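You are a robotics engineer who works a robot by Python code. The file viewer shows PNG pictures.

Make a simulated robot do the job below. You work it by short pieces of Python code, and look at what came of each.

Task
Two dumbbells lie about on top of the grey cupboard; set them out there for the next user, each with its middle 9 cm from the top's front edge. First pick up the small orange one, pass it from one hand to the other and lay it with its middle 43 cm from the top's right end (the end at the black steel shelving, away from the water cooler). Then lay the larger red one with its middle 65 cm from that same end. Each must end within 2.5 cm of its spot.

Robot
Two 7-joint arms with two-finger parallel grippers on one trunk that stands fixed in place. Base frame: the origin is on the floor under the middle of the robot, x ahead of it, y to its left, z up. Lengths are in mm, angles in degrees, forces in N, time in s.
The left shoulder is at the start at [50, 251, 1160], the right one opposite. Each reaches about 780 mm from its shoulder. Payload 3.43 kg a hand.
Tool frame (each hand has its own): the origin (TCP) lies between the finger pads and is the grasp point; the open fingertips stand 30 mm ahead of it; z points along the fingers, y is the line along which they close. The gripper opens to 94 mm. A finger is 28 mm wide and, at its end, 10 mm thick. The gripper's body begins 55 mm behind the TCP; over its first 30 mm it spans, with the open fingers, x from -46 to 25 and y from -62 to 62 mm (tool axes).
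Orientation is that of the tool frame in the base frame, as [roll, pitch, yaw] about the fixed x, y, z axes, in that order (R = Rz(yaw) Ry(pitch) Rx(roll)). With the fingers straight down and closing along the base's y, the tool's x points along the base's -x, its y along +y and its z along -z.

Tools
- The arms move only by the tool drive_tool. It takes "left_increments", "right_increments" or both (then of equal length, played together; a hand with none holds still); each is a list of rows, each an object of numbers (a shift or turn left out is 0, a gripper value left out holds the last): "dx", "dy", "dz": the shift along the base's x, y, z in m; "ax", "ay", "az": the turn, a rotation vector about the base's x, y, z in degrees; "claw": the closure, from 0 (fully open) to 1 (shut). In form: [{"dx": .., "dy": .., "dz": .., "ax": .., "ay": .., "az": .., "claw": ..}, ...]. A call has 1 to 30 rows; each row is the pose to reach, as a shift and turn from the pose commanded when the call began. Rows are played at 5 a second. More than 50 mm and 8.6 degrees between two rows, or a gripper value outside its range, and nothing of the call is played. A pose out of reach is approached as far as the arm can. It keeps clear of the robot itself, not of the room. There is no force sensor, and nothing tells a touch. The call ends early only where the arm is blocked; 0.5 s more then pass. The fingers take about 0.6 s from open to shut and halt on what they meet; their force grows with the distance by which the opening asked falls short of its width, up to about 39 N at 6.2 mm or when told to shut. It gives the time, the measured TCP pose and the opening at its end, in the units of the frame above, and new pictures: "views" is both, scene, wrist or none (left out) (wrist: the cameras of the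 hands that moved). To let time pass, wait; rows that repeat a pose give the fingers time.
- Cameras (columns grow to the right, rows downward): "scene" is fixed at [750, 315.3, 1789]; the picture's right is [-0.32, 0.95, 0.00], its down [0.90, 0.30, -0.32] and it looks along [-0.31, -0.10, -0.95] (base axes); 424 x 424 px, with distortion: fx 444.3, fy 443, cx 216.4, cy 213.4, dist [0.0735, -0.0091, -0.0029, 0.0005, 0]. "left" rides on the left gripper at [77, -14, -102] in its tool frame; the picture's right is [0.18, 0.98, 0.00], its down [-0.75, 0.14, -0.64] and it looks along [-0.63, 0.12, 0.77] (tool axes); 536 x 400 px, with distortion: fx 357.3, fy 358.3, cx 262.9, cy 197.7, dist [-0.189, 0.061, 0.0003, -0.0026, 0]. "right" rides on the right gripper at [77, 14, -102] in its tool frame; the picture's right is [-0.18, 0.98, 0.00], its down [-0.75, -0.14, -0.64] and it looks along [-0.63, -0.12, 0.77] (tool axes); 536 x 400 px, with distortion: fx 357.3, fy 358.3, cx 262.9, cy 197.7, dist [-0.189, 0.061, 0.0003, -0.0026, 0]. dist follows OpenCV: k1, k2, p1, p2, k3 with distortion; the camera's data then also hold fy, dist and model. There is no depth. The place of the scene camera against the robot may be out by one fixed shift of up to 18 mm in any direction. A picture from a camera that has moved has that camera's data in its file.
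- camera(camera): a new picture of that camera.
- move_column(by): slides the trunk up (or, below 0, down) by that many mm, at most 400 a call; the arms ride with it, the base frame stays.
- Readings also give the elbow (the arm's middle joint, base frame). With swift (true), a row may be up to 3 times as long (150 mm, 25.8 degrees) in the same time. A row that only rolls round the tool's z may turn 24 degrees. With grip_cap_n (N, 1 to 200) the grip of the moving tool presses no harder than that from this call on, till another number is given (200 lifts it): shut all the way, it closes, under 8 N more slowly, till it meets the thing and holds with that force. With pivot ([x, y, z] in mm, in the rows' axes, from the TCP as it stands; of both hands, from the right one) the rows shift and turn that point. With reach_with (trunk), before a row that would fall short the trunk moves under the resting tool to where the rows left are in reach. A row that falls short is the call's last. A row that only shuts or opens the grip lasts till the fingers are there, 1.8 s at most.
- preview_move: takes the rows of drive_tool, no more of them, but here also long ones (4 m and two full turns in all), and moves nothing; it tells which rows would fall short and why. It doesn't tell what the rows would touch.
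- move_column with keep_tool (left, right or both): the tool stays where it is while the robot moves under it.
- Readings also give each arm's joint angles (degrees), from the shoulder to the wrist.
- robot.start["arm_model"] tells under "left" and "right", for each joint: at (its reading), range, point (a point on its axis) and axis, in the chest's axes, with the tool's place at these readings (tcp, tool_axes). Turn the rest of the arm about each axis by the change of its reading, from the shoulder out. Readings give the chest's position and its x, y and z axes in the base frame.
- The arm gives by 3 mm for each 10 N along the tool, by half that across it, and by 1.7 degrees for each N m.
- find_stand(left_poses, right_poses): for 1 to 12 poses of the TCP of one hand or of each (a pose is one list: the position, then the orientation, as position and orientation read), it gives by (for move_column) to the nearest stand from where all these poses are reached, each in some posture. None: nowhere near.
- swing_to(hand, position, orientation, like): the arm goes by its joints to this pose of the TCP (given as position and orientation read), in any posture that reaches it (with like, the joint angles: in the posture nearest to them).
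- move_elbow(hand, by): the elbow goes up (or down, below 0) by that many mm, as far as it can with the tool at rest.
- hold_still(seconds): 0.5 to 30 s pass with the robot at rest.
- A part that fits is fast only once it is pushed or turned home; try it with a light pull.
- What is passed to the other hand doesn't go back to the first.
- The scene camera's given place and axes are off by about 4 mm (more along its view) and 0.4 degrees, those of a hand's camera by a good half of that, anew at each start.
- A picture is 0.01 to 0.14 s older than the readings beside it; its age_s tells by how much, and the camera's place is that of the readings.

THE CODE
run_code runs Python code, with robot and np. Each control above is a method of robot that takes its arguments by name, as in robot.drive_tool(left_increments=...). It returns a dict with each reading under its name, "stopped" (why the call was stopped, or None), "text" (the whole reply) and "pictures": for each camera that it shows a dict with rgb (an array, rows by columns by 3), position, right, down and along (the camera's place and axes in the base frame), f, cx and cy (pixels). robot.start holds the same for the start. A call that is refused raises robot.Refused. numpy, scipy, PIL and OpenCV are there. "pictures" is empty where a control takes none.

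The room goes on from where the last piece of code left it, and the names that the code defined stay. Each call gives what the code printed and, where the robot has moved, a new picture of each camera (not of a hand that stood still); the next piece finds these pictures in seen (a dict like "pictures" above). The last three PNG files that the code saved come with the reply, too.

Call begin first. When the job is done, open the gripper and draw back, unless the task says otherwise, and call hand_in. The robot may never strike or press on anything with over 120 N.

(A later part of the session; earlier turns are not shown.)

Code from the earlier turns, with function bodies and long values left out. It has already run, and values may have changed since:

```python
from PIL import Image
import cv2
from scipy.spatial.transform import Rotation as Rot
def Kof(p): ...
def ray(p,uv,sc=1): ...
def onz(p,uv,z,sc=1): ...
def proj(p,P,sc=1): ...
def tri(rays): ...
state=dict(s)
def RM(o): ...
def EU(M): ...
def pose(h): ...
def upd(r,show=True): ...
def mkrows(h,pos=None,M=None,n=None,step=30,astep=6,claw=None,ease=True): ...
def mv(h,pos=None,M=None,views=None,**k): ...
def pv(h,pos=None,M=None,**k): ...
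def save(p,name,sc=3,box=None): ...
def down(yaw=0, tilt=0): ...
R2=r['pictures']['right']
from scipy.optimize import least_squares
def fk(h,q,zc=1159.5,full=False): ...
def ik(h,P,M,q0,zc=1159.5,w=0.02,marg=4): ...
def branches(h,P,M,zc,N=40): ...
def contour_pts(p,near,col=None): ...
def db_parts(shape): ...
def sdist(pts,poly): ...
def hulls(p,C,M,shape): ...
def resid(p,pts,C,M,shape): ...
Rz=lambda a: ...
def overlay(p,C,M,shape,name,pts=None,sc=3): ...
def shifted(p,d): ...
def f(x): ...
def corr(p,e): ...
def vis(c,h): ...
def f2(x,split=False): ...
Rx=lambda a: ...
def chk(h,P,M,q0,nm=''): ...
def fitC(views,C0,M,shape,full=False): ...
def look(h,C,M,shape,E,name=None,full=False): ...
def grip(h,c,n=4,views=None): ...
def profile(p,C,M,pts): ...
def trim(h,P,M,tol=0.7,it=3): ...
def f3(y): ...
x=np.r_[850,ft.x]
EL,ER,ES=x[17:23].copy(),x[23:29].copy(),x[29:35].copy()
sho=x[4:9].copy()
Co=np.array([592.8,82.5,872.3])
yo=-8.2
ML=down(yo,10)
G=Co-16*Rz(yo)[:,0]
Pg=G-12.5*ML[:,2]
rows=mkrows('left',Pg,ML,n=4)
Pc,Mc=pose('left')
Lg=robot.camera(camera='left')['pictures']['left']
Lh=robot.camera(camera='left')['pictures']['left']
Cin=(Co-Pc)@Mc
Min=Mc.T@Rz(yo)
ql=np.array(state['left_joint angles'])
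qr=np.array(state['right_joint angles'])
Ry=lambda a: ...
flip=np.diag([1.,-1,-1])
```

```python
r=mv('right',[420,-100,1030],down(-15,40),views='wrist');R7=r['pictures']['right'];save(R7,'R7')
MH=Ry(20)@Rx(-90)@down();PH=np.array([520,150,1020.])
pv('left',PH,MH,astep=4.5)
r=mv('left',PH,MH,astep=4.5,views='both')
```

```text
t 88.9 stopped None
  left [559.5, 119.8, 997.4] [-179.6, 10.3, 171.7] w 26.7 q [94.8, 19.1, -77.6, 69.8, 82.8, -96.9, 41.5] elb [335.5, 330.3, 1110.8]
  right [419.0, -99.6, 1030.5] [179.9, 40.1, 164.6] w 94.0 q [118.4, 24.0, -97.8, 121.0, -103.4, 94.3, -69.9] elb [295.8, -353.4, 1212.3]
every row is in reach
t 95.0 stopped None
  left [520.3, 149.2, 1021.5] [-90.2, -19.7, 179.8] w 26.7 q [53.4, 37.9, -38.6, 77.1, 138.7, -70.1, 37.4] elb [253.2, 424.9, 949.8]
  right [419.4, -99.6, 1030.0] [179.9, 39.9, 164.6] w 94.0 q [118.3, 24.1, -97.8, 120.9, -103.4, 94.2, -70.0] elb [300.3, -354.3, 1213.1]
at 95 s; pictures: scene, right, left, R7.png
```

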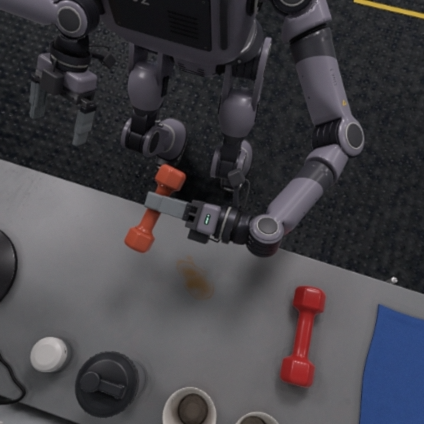

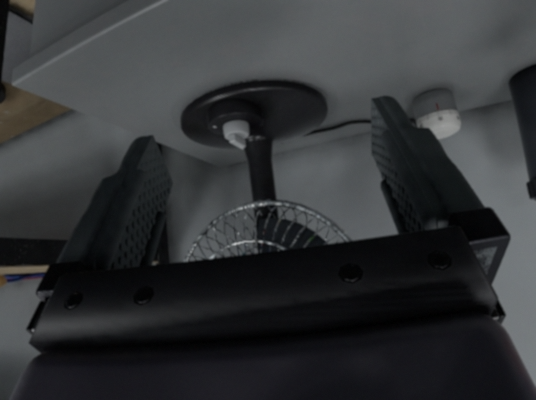

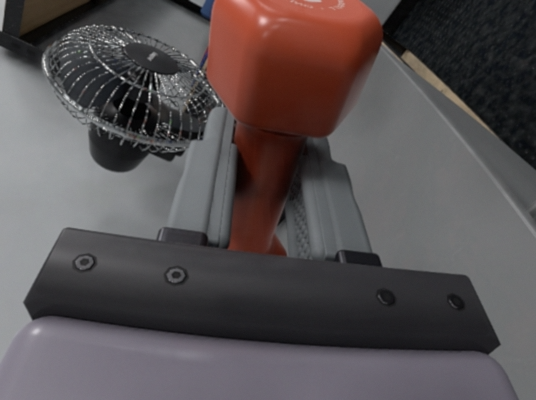

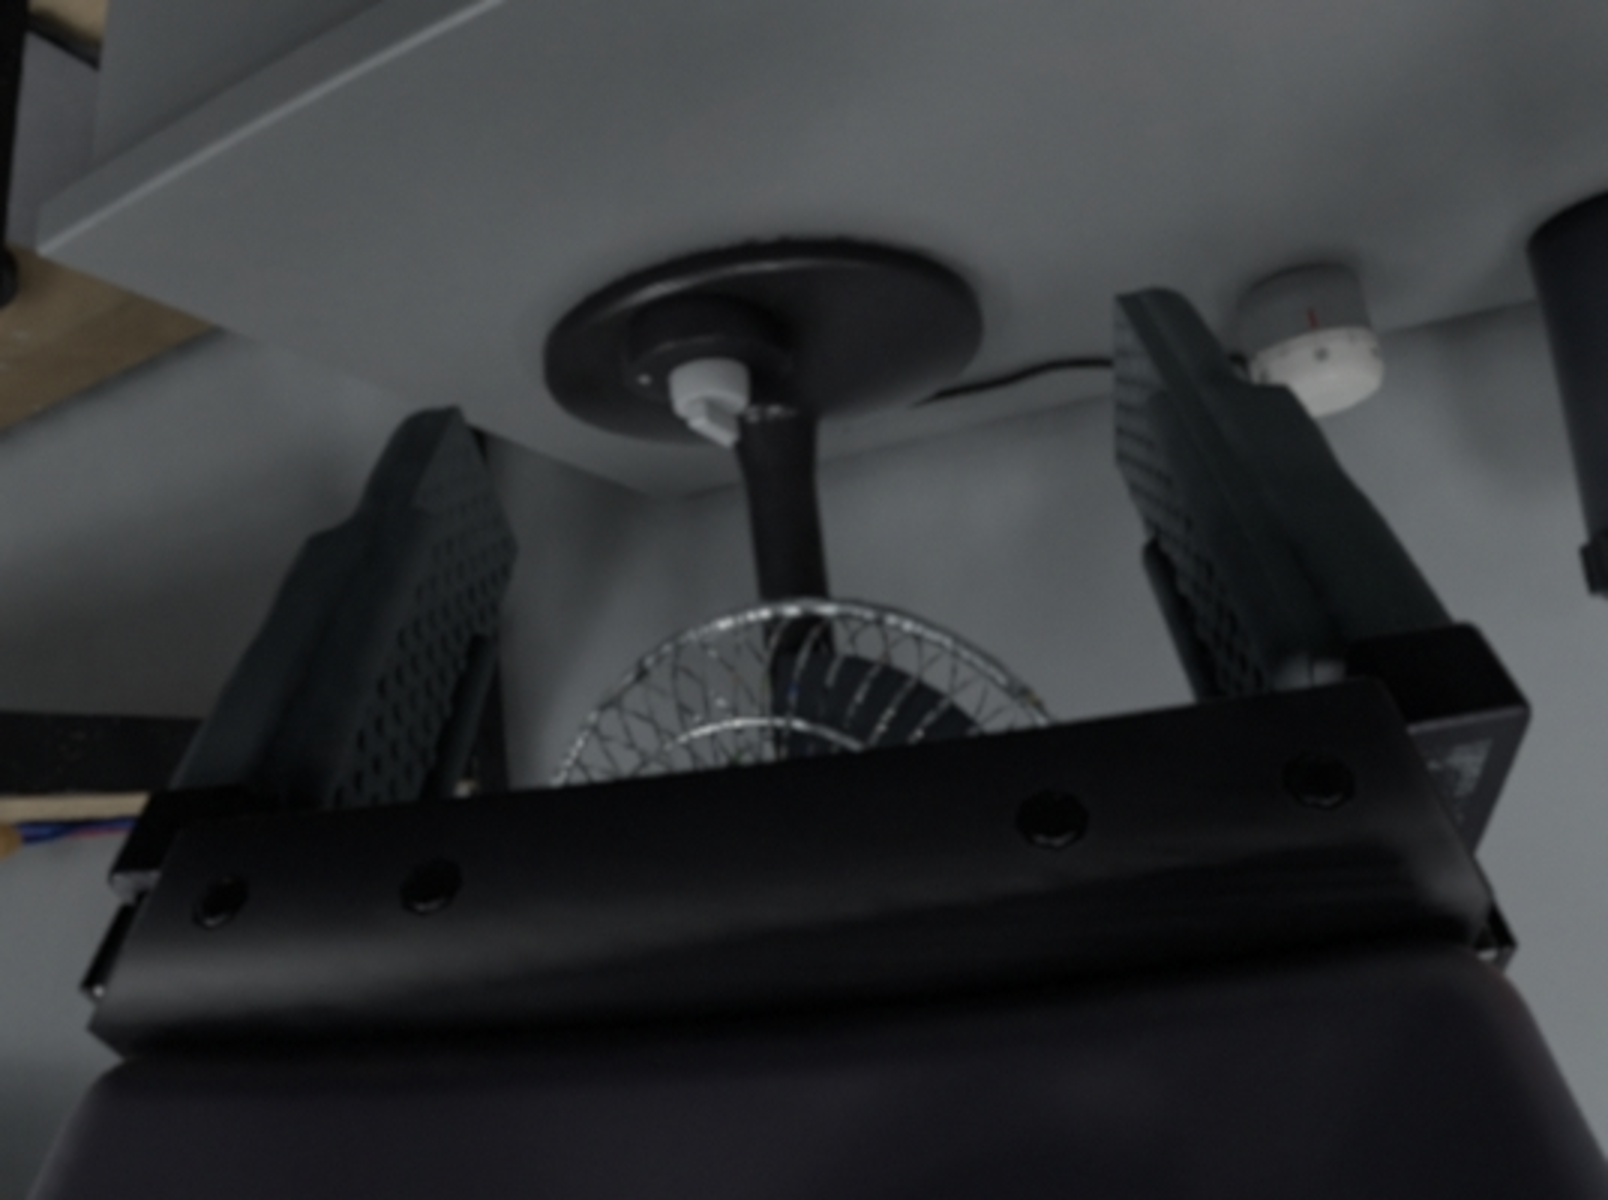

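```python
LF=r['pictures']['left'];SH=r['pictures']['scene']
print('hub',tri([ray(corr(R2,ER),(805,662),3),ray(corr(LF,EL),(152,56))]))
print('corner',onz(corr(R7,ER),(38,250),849,3))
save(SH,'SH',8,(110,150,260,270))
PL,MLh=pose('left')
Cw=PL+MLh@Cin;Mw=MLh@Min
overlay(corr(SH,ES),Cw,Mw,sho,'o1')
MR=MLh@flip;PR=PL+MLh@np.array([-32,0,0])+MLh[:,2]*(16.4+3+16)
print(Cw,PR,EU(MR))
pre=PR-115*MR[:,2]+[-15,0,0];print(pre)
pv('right',pre,MR,astep=5)
q=np.array(state['right_joint angles']);P0,M0=pose('right');rv=Rot.from_matrix(MR@M0.T).as_rotvec()
for t in np.linspace(0,1,6): q=chk('right',P0+(pre-P0)*t,Rot.from_rotvec(rv*t).as_matrix()@M0,q)
```

```text
hub (array([ 655.8, -229.3, 1115.4]), [1.4, 1.4])
corner [ 486.  -395.7  849. ]
[ 534.3  132.7 1017.7] [ 550.3  113.7 1010.6] [ 89.8 -19.7 179.8]
[ 534.7   -1.3 1010.2]
every row is in reach
 [ 118.3   23.9  -97.8  120.6 -103.2   94.3  -70. ] 0.0 elb [ 298.3 -353.8 1213.4] wr [ 301.8  -67.6 1175.8]
 [ 111.    32.8  -91.9  117.  -101.    77.8  -76.5] 0.0 elb [ 294.4 -395.7 1175.7] wr [ 343.  -111.2 1184.9]
 [101.1  38.6 -86.1 111.1 -94.   61.  -86.3] 0.01 elb [ 290.6 -421.4 1131.3] wr [ 390.3 -153.2 1169.8]
 [  87.7   39.7  -77.8  102.3  -79.7   48.4 -102.7] 0.01 elb [ 291.8 -426.4 1077.5] wr [ 440.4 -184.9 1131.9]
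 [  71.2   34.   -64.    90.1  -61.6   46.4 -124.1] 0.01 elb [ 296.3 -402.9 1008.6] wr [ 489.4 -199.2 1076.2]
 [  59.3   22.   -50.8   73.7  -46.1   53.9 -142.7] 0.01 elb [ 299.1 -348.4  950. ] wr [ 533.8 -191.3 1009.6]
at 95 s; pictures: scene, SH.png, o1.png
```

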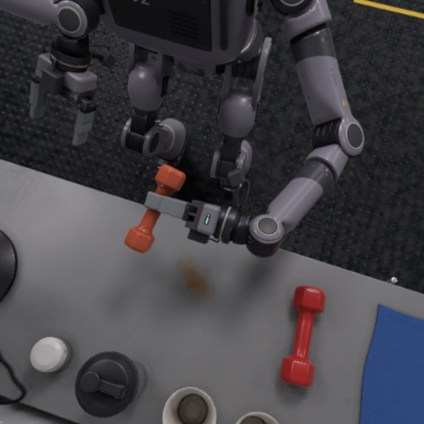

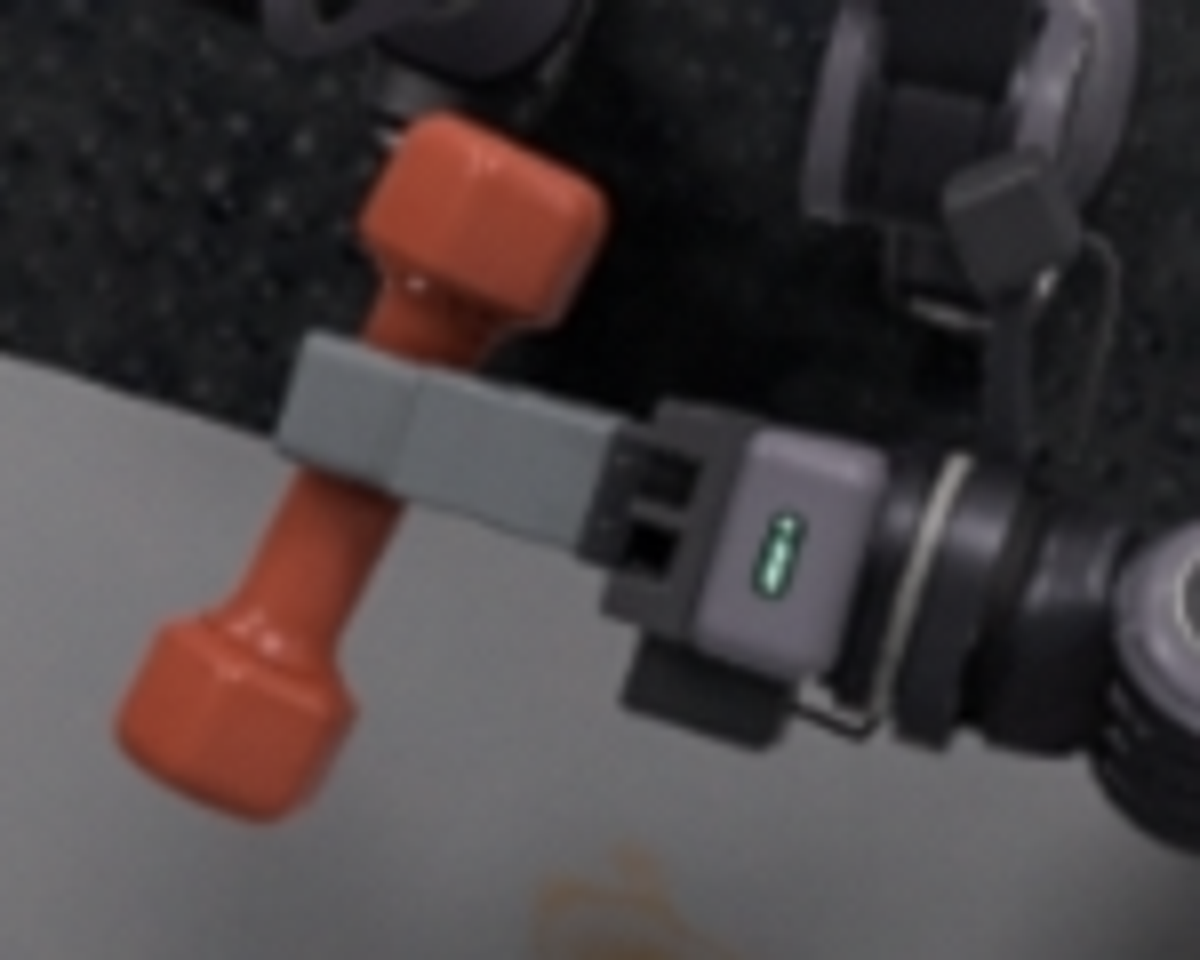

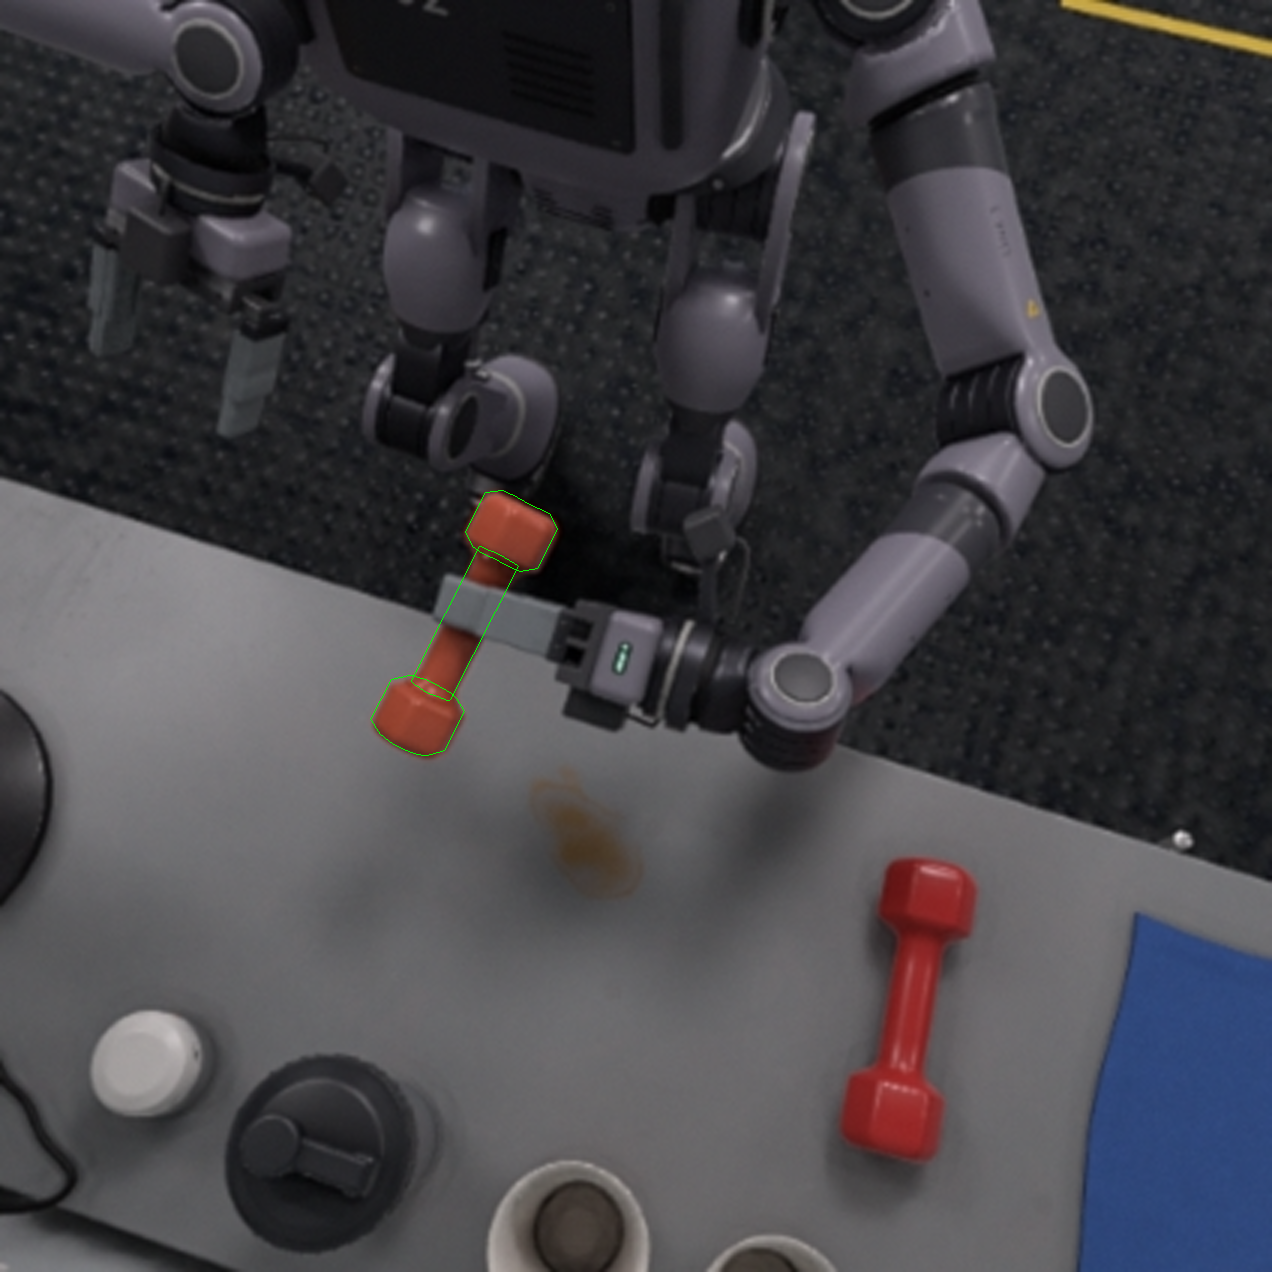

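```python
r=mv('right',pre,MR,astep=5,views='both');upd(robot.hold_still(seconds=0.5),False)
RH=robot.camera(camera='right')['pictures']['right']
PL,MLh=pose('left');Cw=PL+MLh@Cin;Mw=MLh@Min
overlay(corr(RH,ER),Cw,Mw,sho,'o1',None,3)
```

```text
t 101.1 stopped None
  left [521.3, 148.9, 1021.6] [-90.2, -19.9, 179.9] w 26.7 q [53.4, 37.8, -38.5, 77.0, 138.8, -70.2, 37.5] elb [252.3, 424.2, 951.6]
  right [535.4, -3.7, 1011.4] [89.8, -19.7, 179.5] w 94.0 q [61.5, 24.0, -55.3, 74.1, -40.9, 51.6, -145.2] elb [297.6, -358.1, 962.9]
at 102 s; pictures: scene, right, o1.png
```

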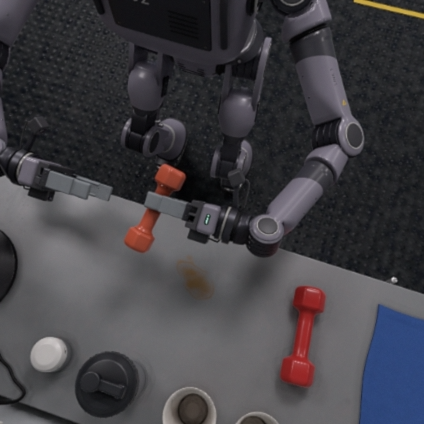

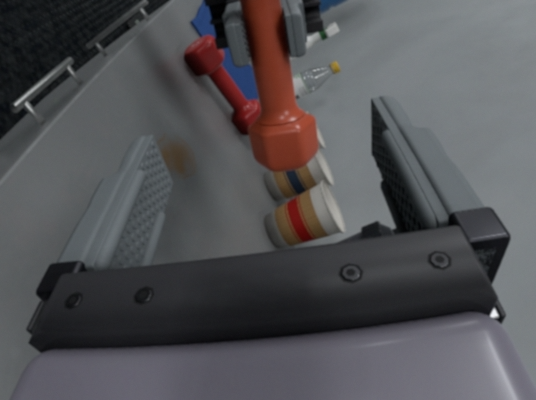

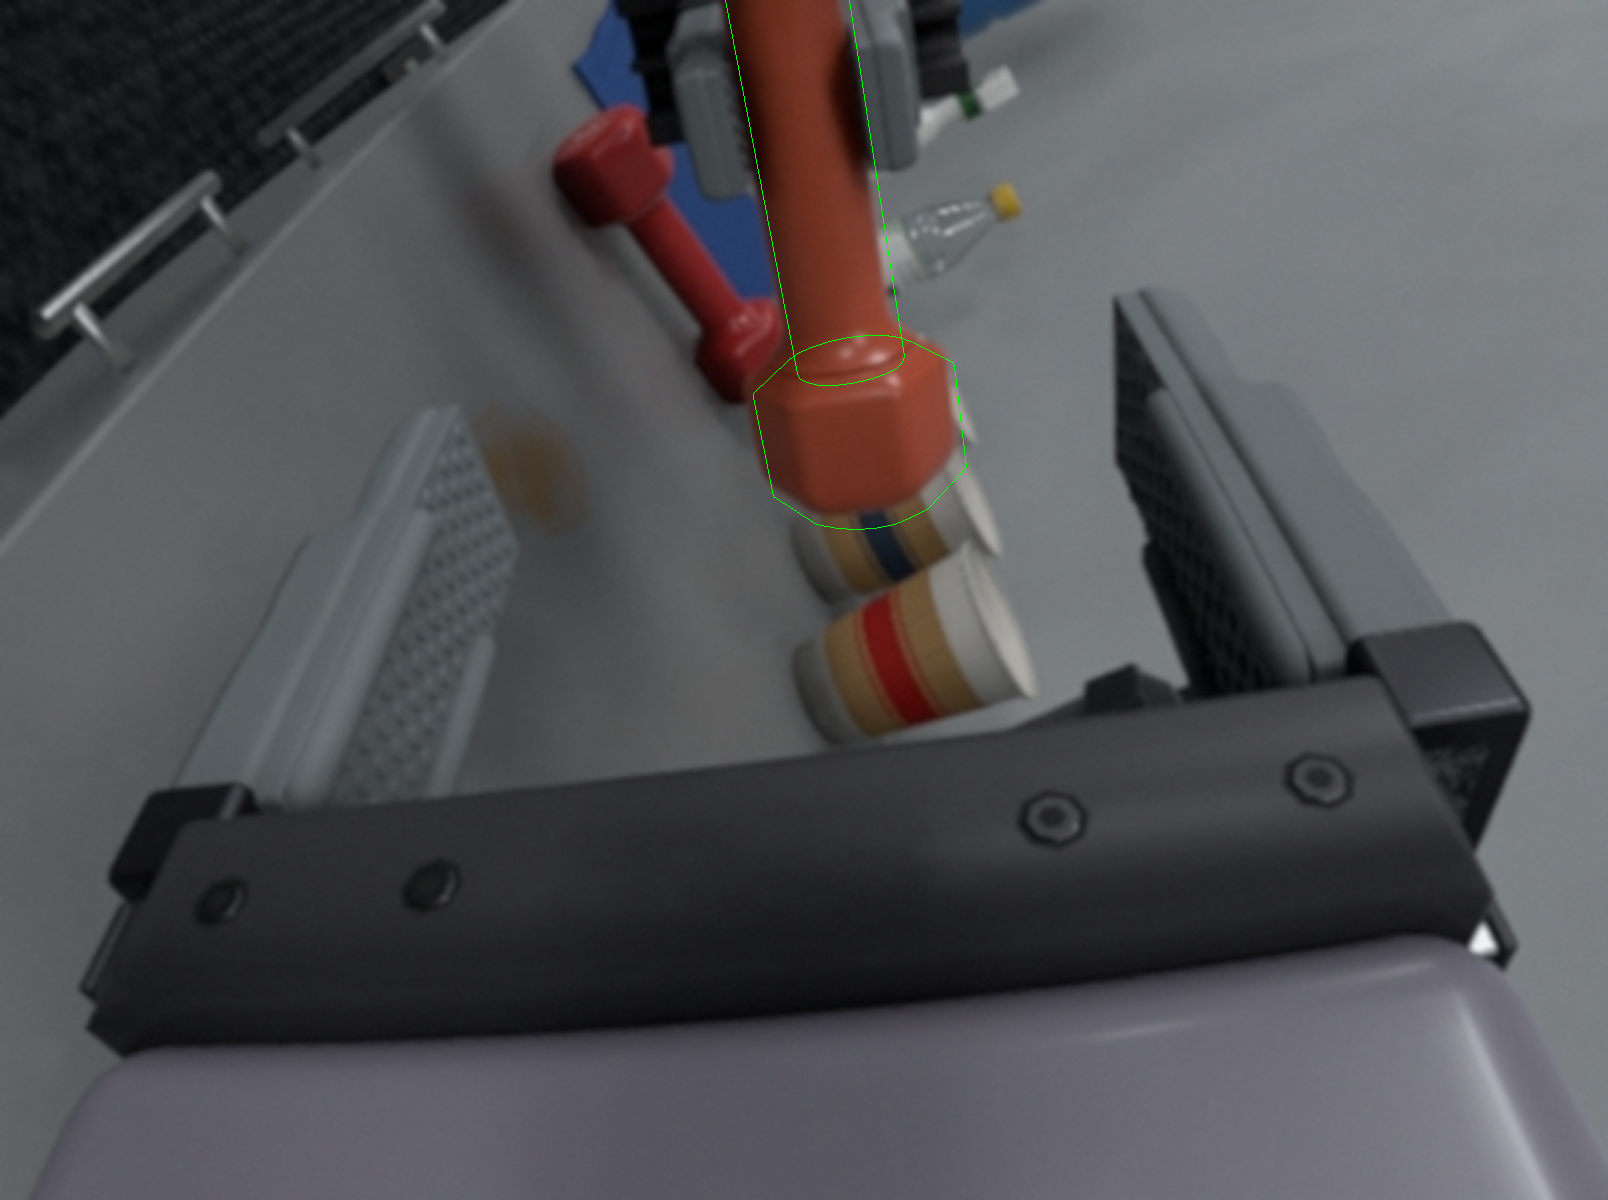

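```python
PL,MLh=pose('left');MR=MLh@flip;PR=PL+MLh@np.array([-32,-0.5,35.0])
mv('right',PR-50*MR[:,2],MR,step=15);upd(robot.hold_still(seconds=0.5),False)
RH2=robot.camera(camera='right')['pictures']['right']
PL,MLh=pose('left');Cw=PL+MLh@Cin;Mw=MLh@Min
overlay(corr(RH2,ER),Cw,Mw,sho,'o1',None,2)
P,M=pose('right');print('right TCP in left tool',(P-PL)@MLh)
PR=PL+MLh@np.array([-32,-0.5,35.0])
mv('right',PR,MR,step=10);upd(robot.hold_still(seconds=0.5),False)
P,M=pose('right');PL,MLh=pose('left');print('right TCP in left tool',(P-PL)@MLh,EU(MLh.T@M))
RH3=robot.camera(camera='right')['pictures']['right'];Cw=PL+MLh@Cin;Mw=MLh@Min
overlay(corr(RH3,ER),Cw,Mw,sho,'o2',None,2)
save(robot.camera(camera='scene')['pictures']['scene'],'SH',8,(90,150,240,270))
```

```text
t 103.5 stopped None
  left [521.4, 149.0, 1021.5] [-90.2, -19.9, 179.9] w 26.7 q [53.4, 37.8, -38.5, 77.0, 138.8, -70.2, 37.5] elb [252.3, 424.2, 951.6]
  right [550.0, 66.1, 1010.8] [89.8, -19.7, 179.9] w 94.0 q [64.9, 12.1, -57.1, 63.1, -43.5, 50.2, -146.6] elb [320.3, -298.7, 969.5]
right TCP in left tool [-30.7   0.5  82.9]
t 106.6 stopped None
  left [521.3, 149.0, 1021.6] [-90.2, -19.9, 179.9] w 26.7 q [53.4, 37.8, -38.5, 77.0, 138.8, -70.2, 37.5] elb [252.3, 424.2, 951.6]
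  right [552.8, 113.3, 1010.6] [89.8, -19.7, 179.8] w 94.0 q [66.5, 4.4, -57.8, 56.5, -44.9, 48.3, -147.6] elb [328.4, -256.9, 976.7]
right TCP in left tool [-33.5  -0.2  35.5] [180.   -0.    0.2]
at 107 s; pictures: scene, right, o1.png, o2.png, SH.png
```

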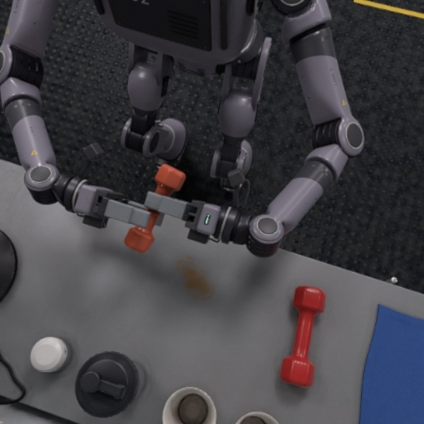

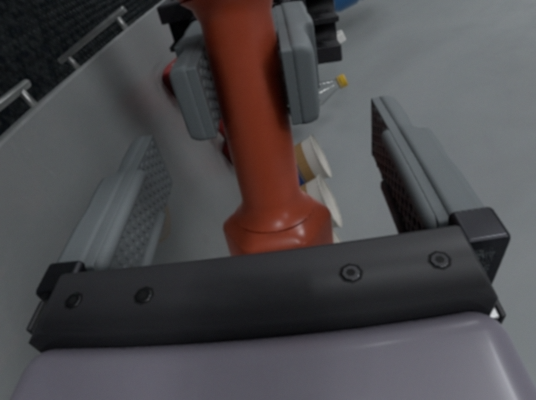

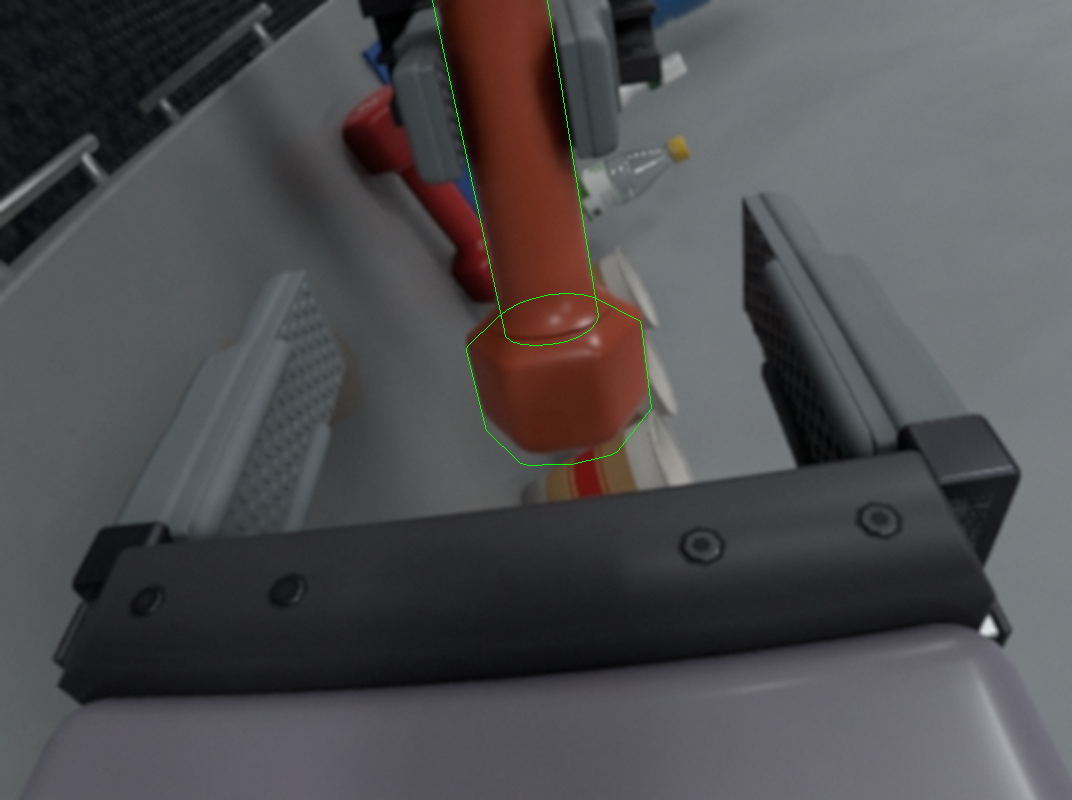

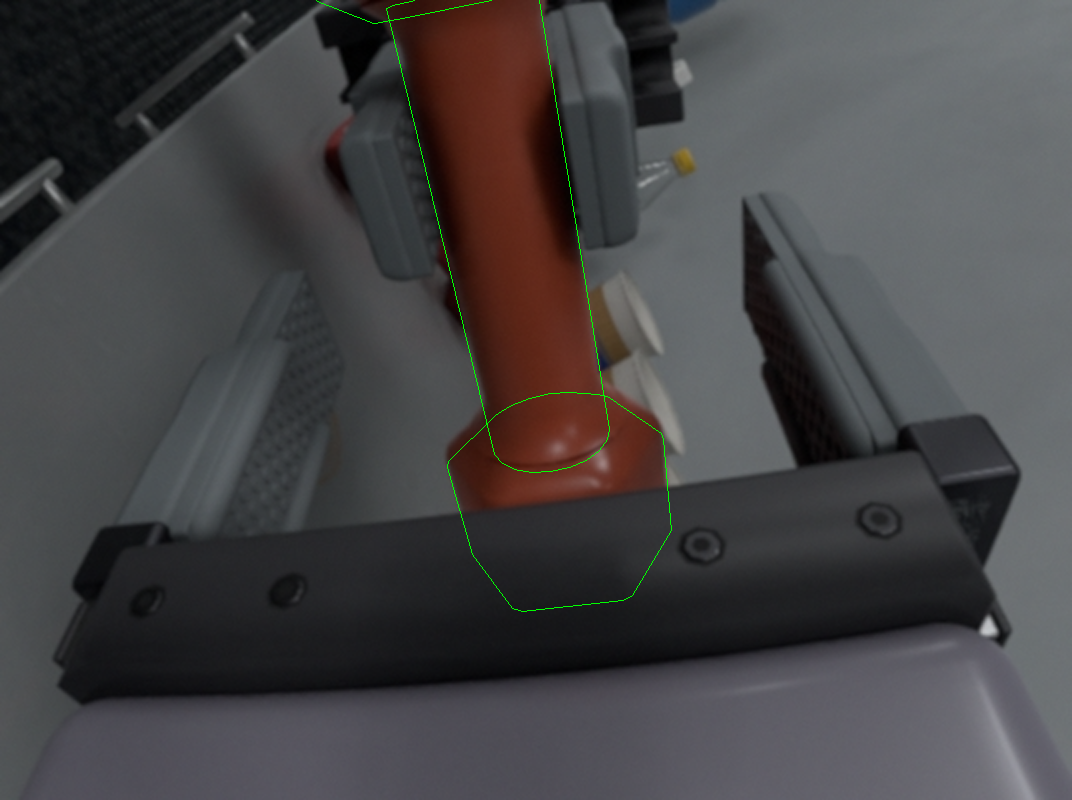

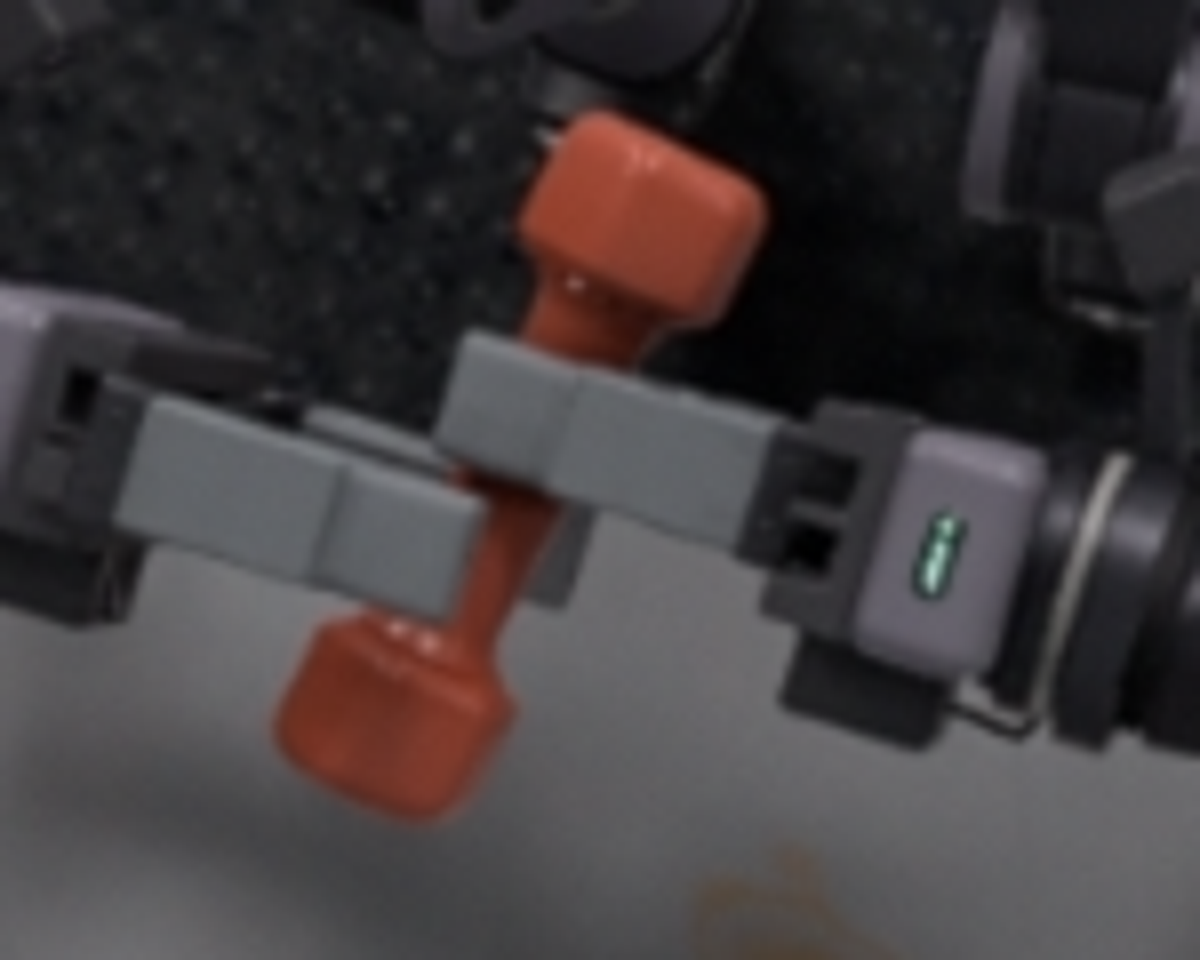

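```python
SH2=robot.camera(camera='scene')['pictures']['scene']
pS=corr(SH,ES)
c1=contour_pts(SH,Cw+Mw[:,0]*-62);c2=contour_pts(SH,Cw+Mw[:,0]*62);cc=np.r_[c1,c2]
pr=profile(pS,Cw,Mw,cc);cc=cc[(pr[:,0]<-42)|(pr[:,0]>14)]
g=lambda v:resid(pS,cc,Cw+MLh@np.array([v[0],0,v[1]]),Rot.from_rotvec(MLh[:,1]*v[2],degrees=True).as_matrix()@Mw,sho)
rr=least_squares(g,[0,0,0],loss='cauchy',f_scale=.5);print('scene delta (tool x,z,rot)',rr.x,np.median(abs(rr.fun)))
def draw(p,polys,name,sc,box=None):
    im=cv2.resize(p['rgb'],None,fx=sc,fy=sc,interpolation=cv2.INTER_CUBIC).copy()
    for P3,col in polys: cv2.polylines(im,[np.round(proj(p,P3,sc)).astype(np.int32)],True,col,1)
    if box: im=im[box[1]*sc:box[3]*sc,box[0]*sc:box[2]*sc]
    Image.fromarray(im).save(name+'.png')
def fing(P,M,y,z0=0,z1=30): return np.array([P+M@np.array(t) for t in[(14,y,z0),(14,y,z1),(-14,y,z1),(-14,y,z0)]])
P,M=pose('right')
ringw=lambda t,r:np.array([Cw+Mw@np.array([t,r*np.cos(a),r*np.sin(a)]) for a in np.linspace(0,6.28,30)])
draw(corr(SH2,ES),[(fing(PL,MLh,-23.4),(0,255,0)),(fing(P,M,57),(0,255,255))],'d1',10,(105,155,215,260))
draw(corr(RH3,ER),[(fing(PL,MLh,-13.4),(0,255,0)),(fing(PL,MLh,13.4),(0,255,0)),(fing(P,M,47),(0,255,255)),(fing(P,M,-47),(0,255,255)),(fing(P,M,13.3),(255,255,0)),(fing(P,M,-13.3),(255,255,0))],'d2',4,(110,0,430,270))
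```

```text
scene delta (tool x,z,rot) [-0.2 -0.6 -0.3] 0.3317477761982122
at 107 s; pictures: d1.png, d2.png
```

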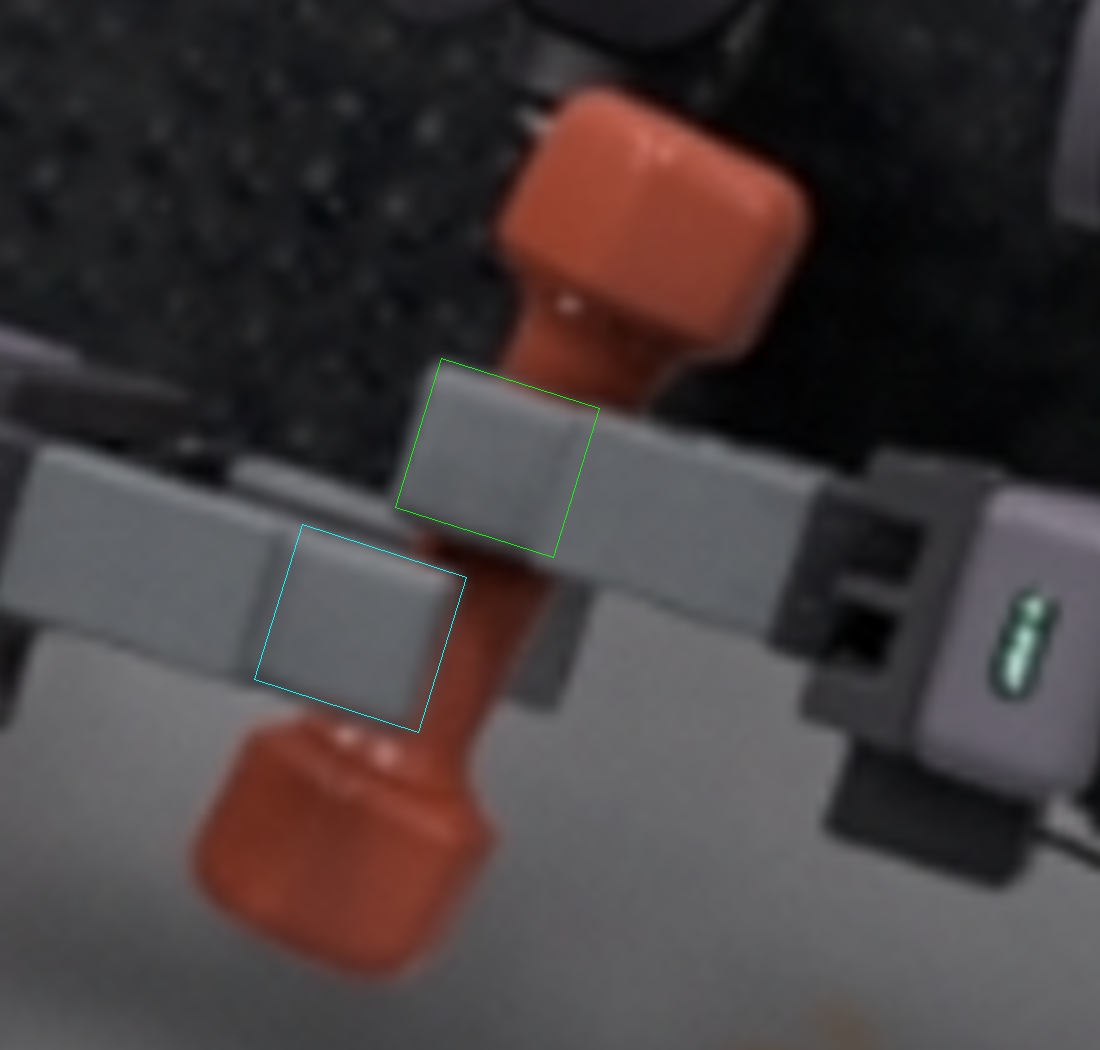

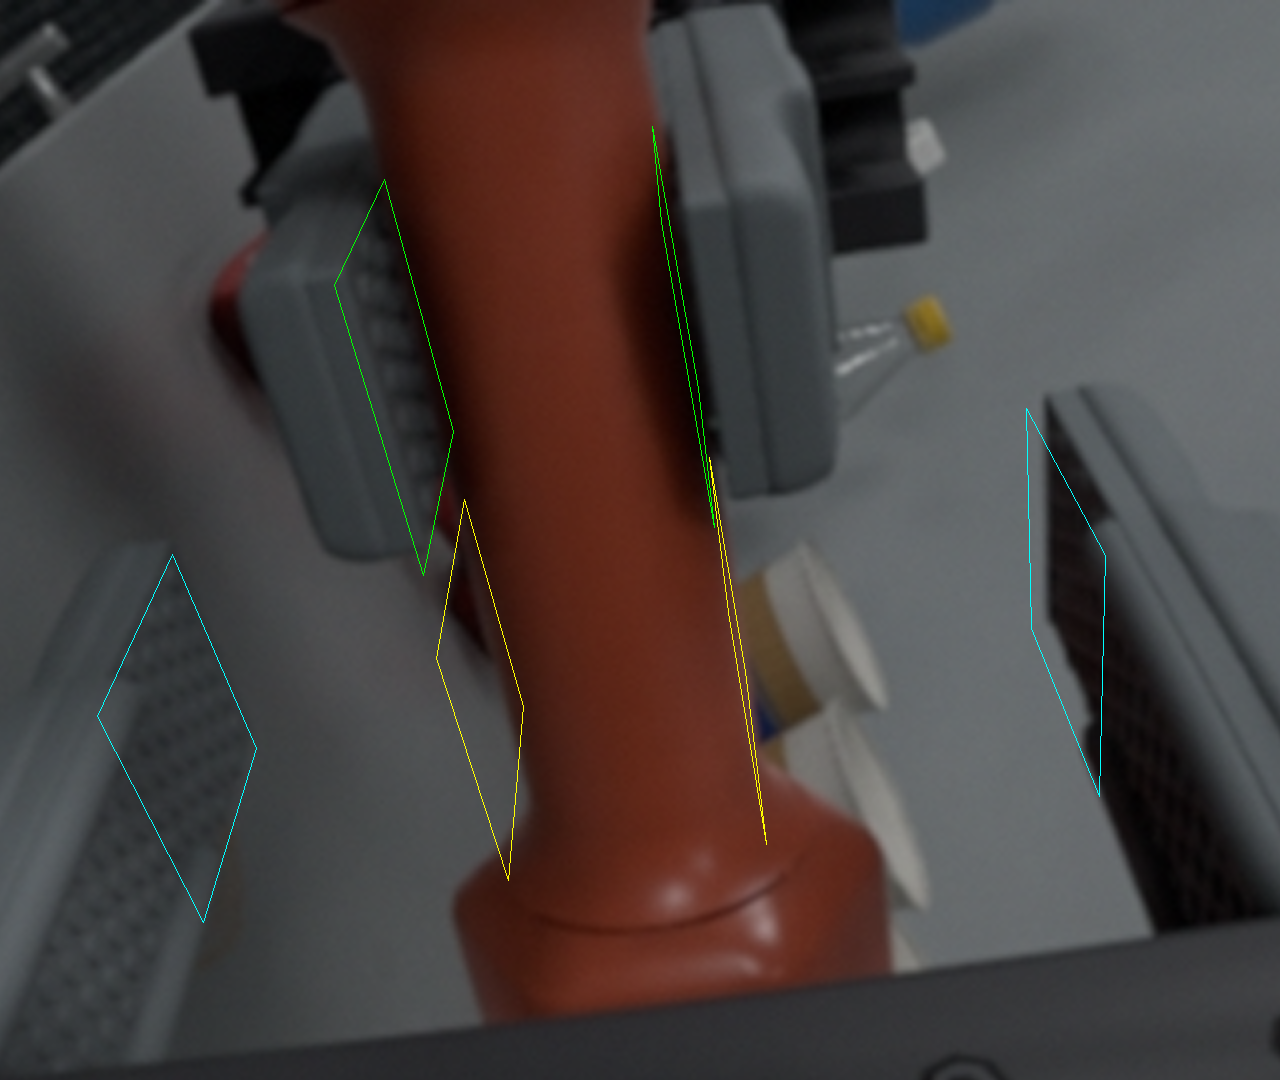

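```python
def rel():
    P,M=pose('right');PL,MLh=pose('left');return (P-PL)@MLh
def nudge(h,d,n=4):
    d=np.array(d)/1000;row=dict(dx=float(d[0]),dy=float(d[1]),dz=float(d[2]))
    upd(robot.drive_tool(**{h+'_increments':[{k:v/2 for k,v in row.items()}]+[row]*n}),False)
want=np.array([-30.3,-0.5,34.5])
for i in range(3):
    e=want-rel();print(rel())
    if abs(e[0])<0.6 and np.linalg.norm(e)<1.5:break
    nudge('right',pose('left')[1]@e*0.9)
print(rel())
for c in (0.4,0.62,0.68,1.0,1.0):
    upd(robot.drive_tool(right_increments=[{'claw':c}]*2),False);print(c,rel(),state['right_grip_width'],state['left_grip_width'])
save(robot.camera(camera='scene')['pictures']['scene'],'SH',8,(90,150,240,270))
```

```text
[-33.5  -0.2  35.5]
[-29.5  -0.9  35.6]
[-30.7  -0.2  33.1]
[-30.7  -0.2  33.1]
0.4 [-30.2  -0.5  33.3] 56.0 26.7
0.62 [-31.   -0.3  33.2] 36.3 26.7
0.68 [-30.7  -0.6  33.2] 30.0 26.7
1.0 [-30.6  -0.1  33.3] 26.7 26.7
1.0 [-30.6  -0.   33.4] 26.7 26.7
at 114 s; pictures: scene, right, SH.png
```

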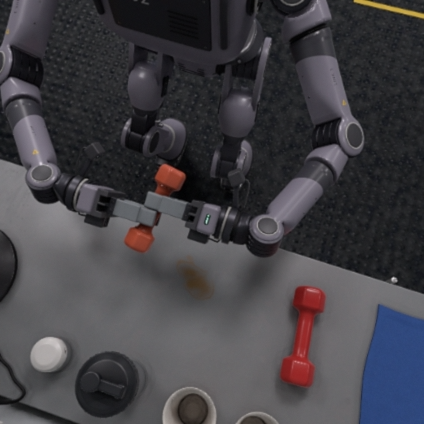

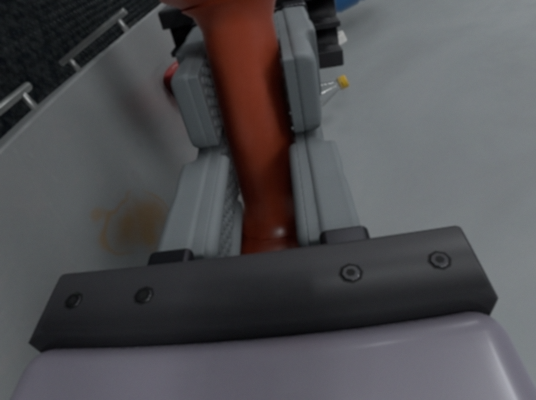

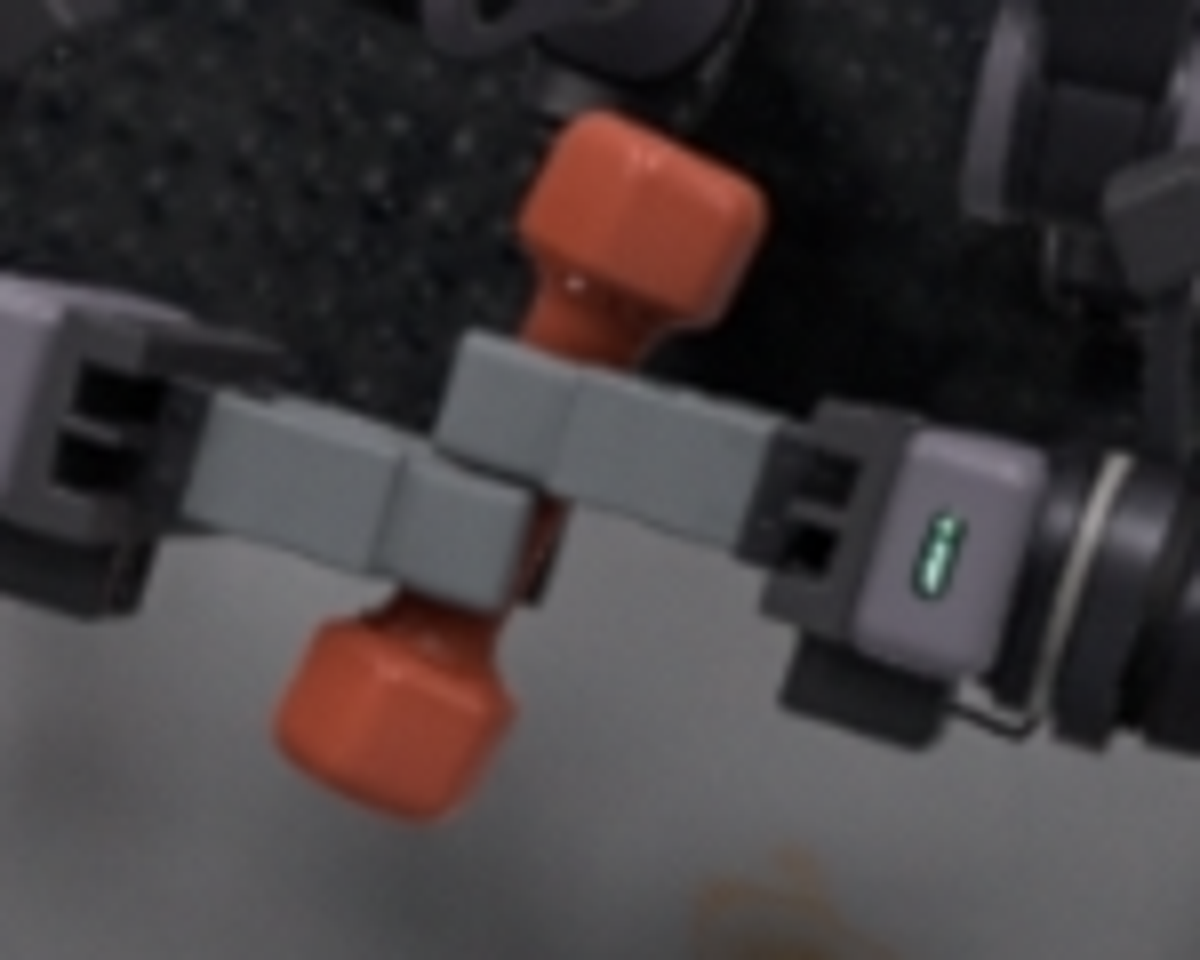

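```python
PL,MLh=pose('left');P,M=pose('right')
CinR=(PL+MLh@Cin-P)@M;MinR=M.T@MLh@Min;print(CinR,EU(MinR))
Ra=robot.camera(camera='right')['pictures']['right']
upd(robot.drive_tool(left_increments=[{'claw':0.72},{'claw':0.68},{'claw':0.64},{'claw':0.55},{'claw':0.3},{'claw':0.0},{'claw':0.0},{'claw':0.0}]))
print(rel())
PL,MLh=pose('left')
r=mv('left',PL-120*MLh[:,2],MLh,step=20)
Rb=robot.camera(camera='right')['pictures']['right']
Image.fromarray(np.hstack([Ra['rgb'][:300,110:410],Rb['rgb'][:300,110:410]])).resize((1500,750),Image.BICUBIC).save('cmp.png')
P,M=pose('right');overlay(corr(robot.camera(camera='scene')['pictures']['scene'],ES),P+M@CinR,M@MinR,sho,'o1')
```

```text
[16.2  1.2 17. ] [   0.3    9.7 -179.9]
t 117.0 stopped None
  left [521.2, 148.7, 1022.1] [-90.2, -20.1, 180.0] w 94.1 q [53.6, 37.8, -38.6, 77.1, 138.7, -70.2, 38.0] elb [254.5, 425.5, 952.1]
  right [548.6, 114.7, 1009.9] [90.3, -19.7, 179.7] w 26.7 q [66.5, 4.4, -58.2, 57.0, -45.3, 47.9, -147.1] elb [328.1, -258.8, 976.1]
[-29.9   1.9  34. ]
t 119.3 stopped None
  left [519.8, 269.7, 1022.7] [-90.2, -20.1, 180.0] w 94.1 q [54.7, 45.5, -34.2, 64.2, 144.4, -87.7, 33.0] elb [236.4, 454.0, 972.4]
  right [548.7, 114.6, 1009.8] [90.3, -19.7, 179.6] w 26.7 q [66.7, 4.5, -58.3, 57.1, -45.3, 47.9, -147.0] elb [329.6, -255.7, 972.2]
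at 119 s; pictures: scene, left, cmp.png, o1.png
```

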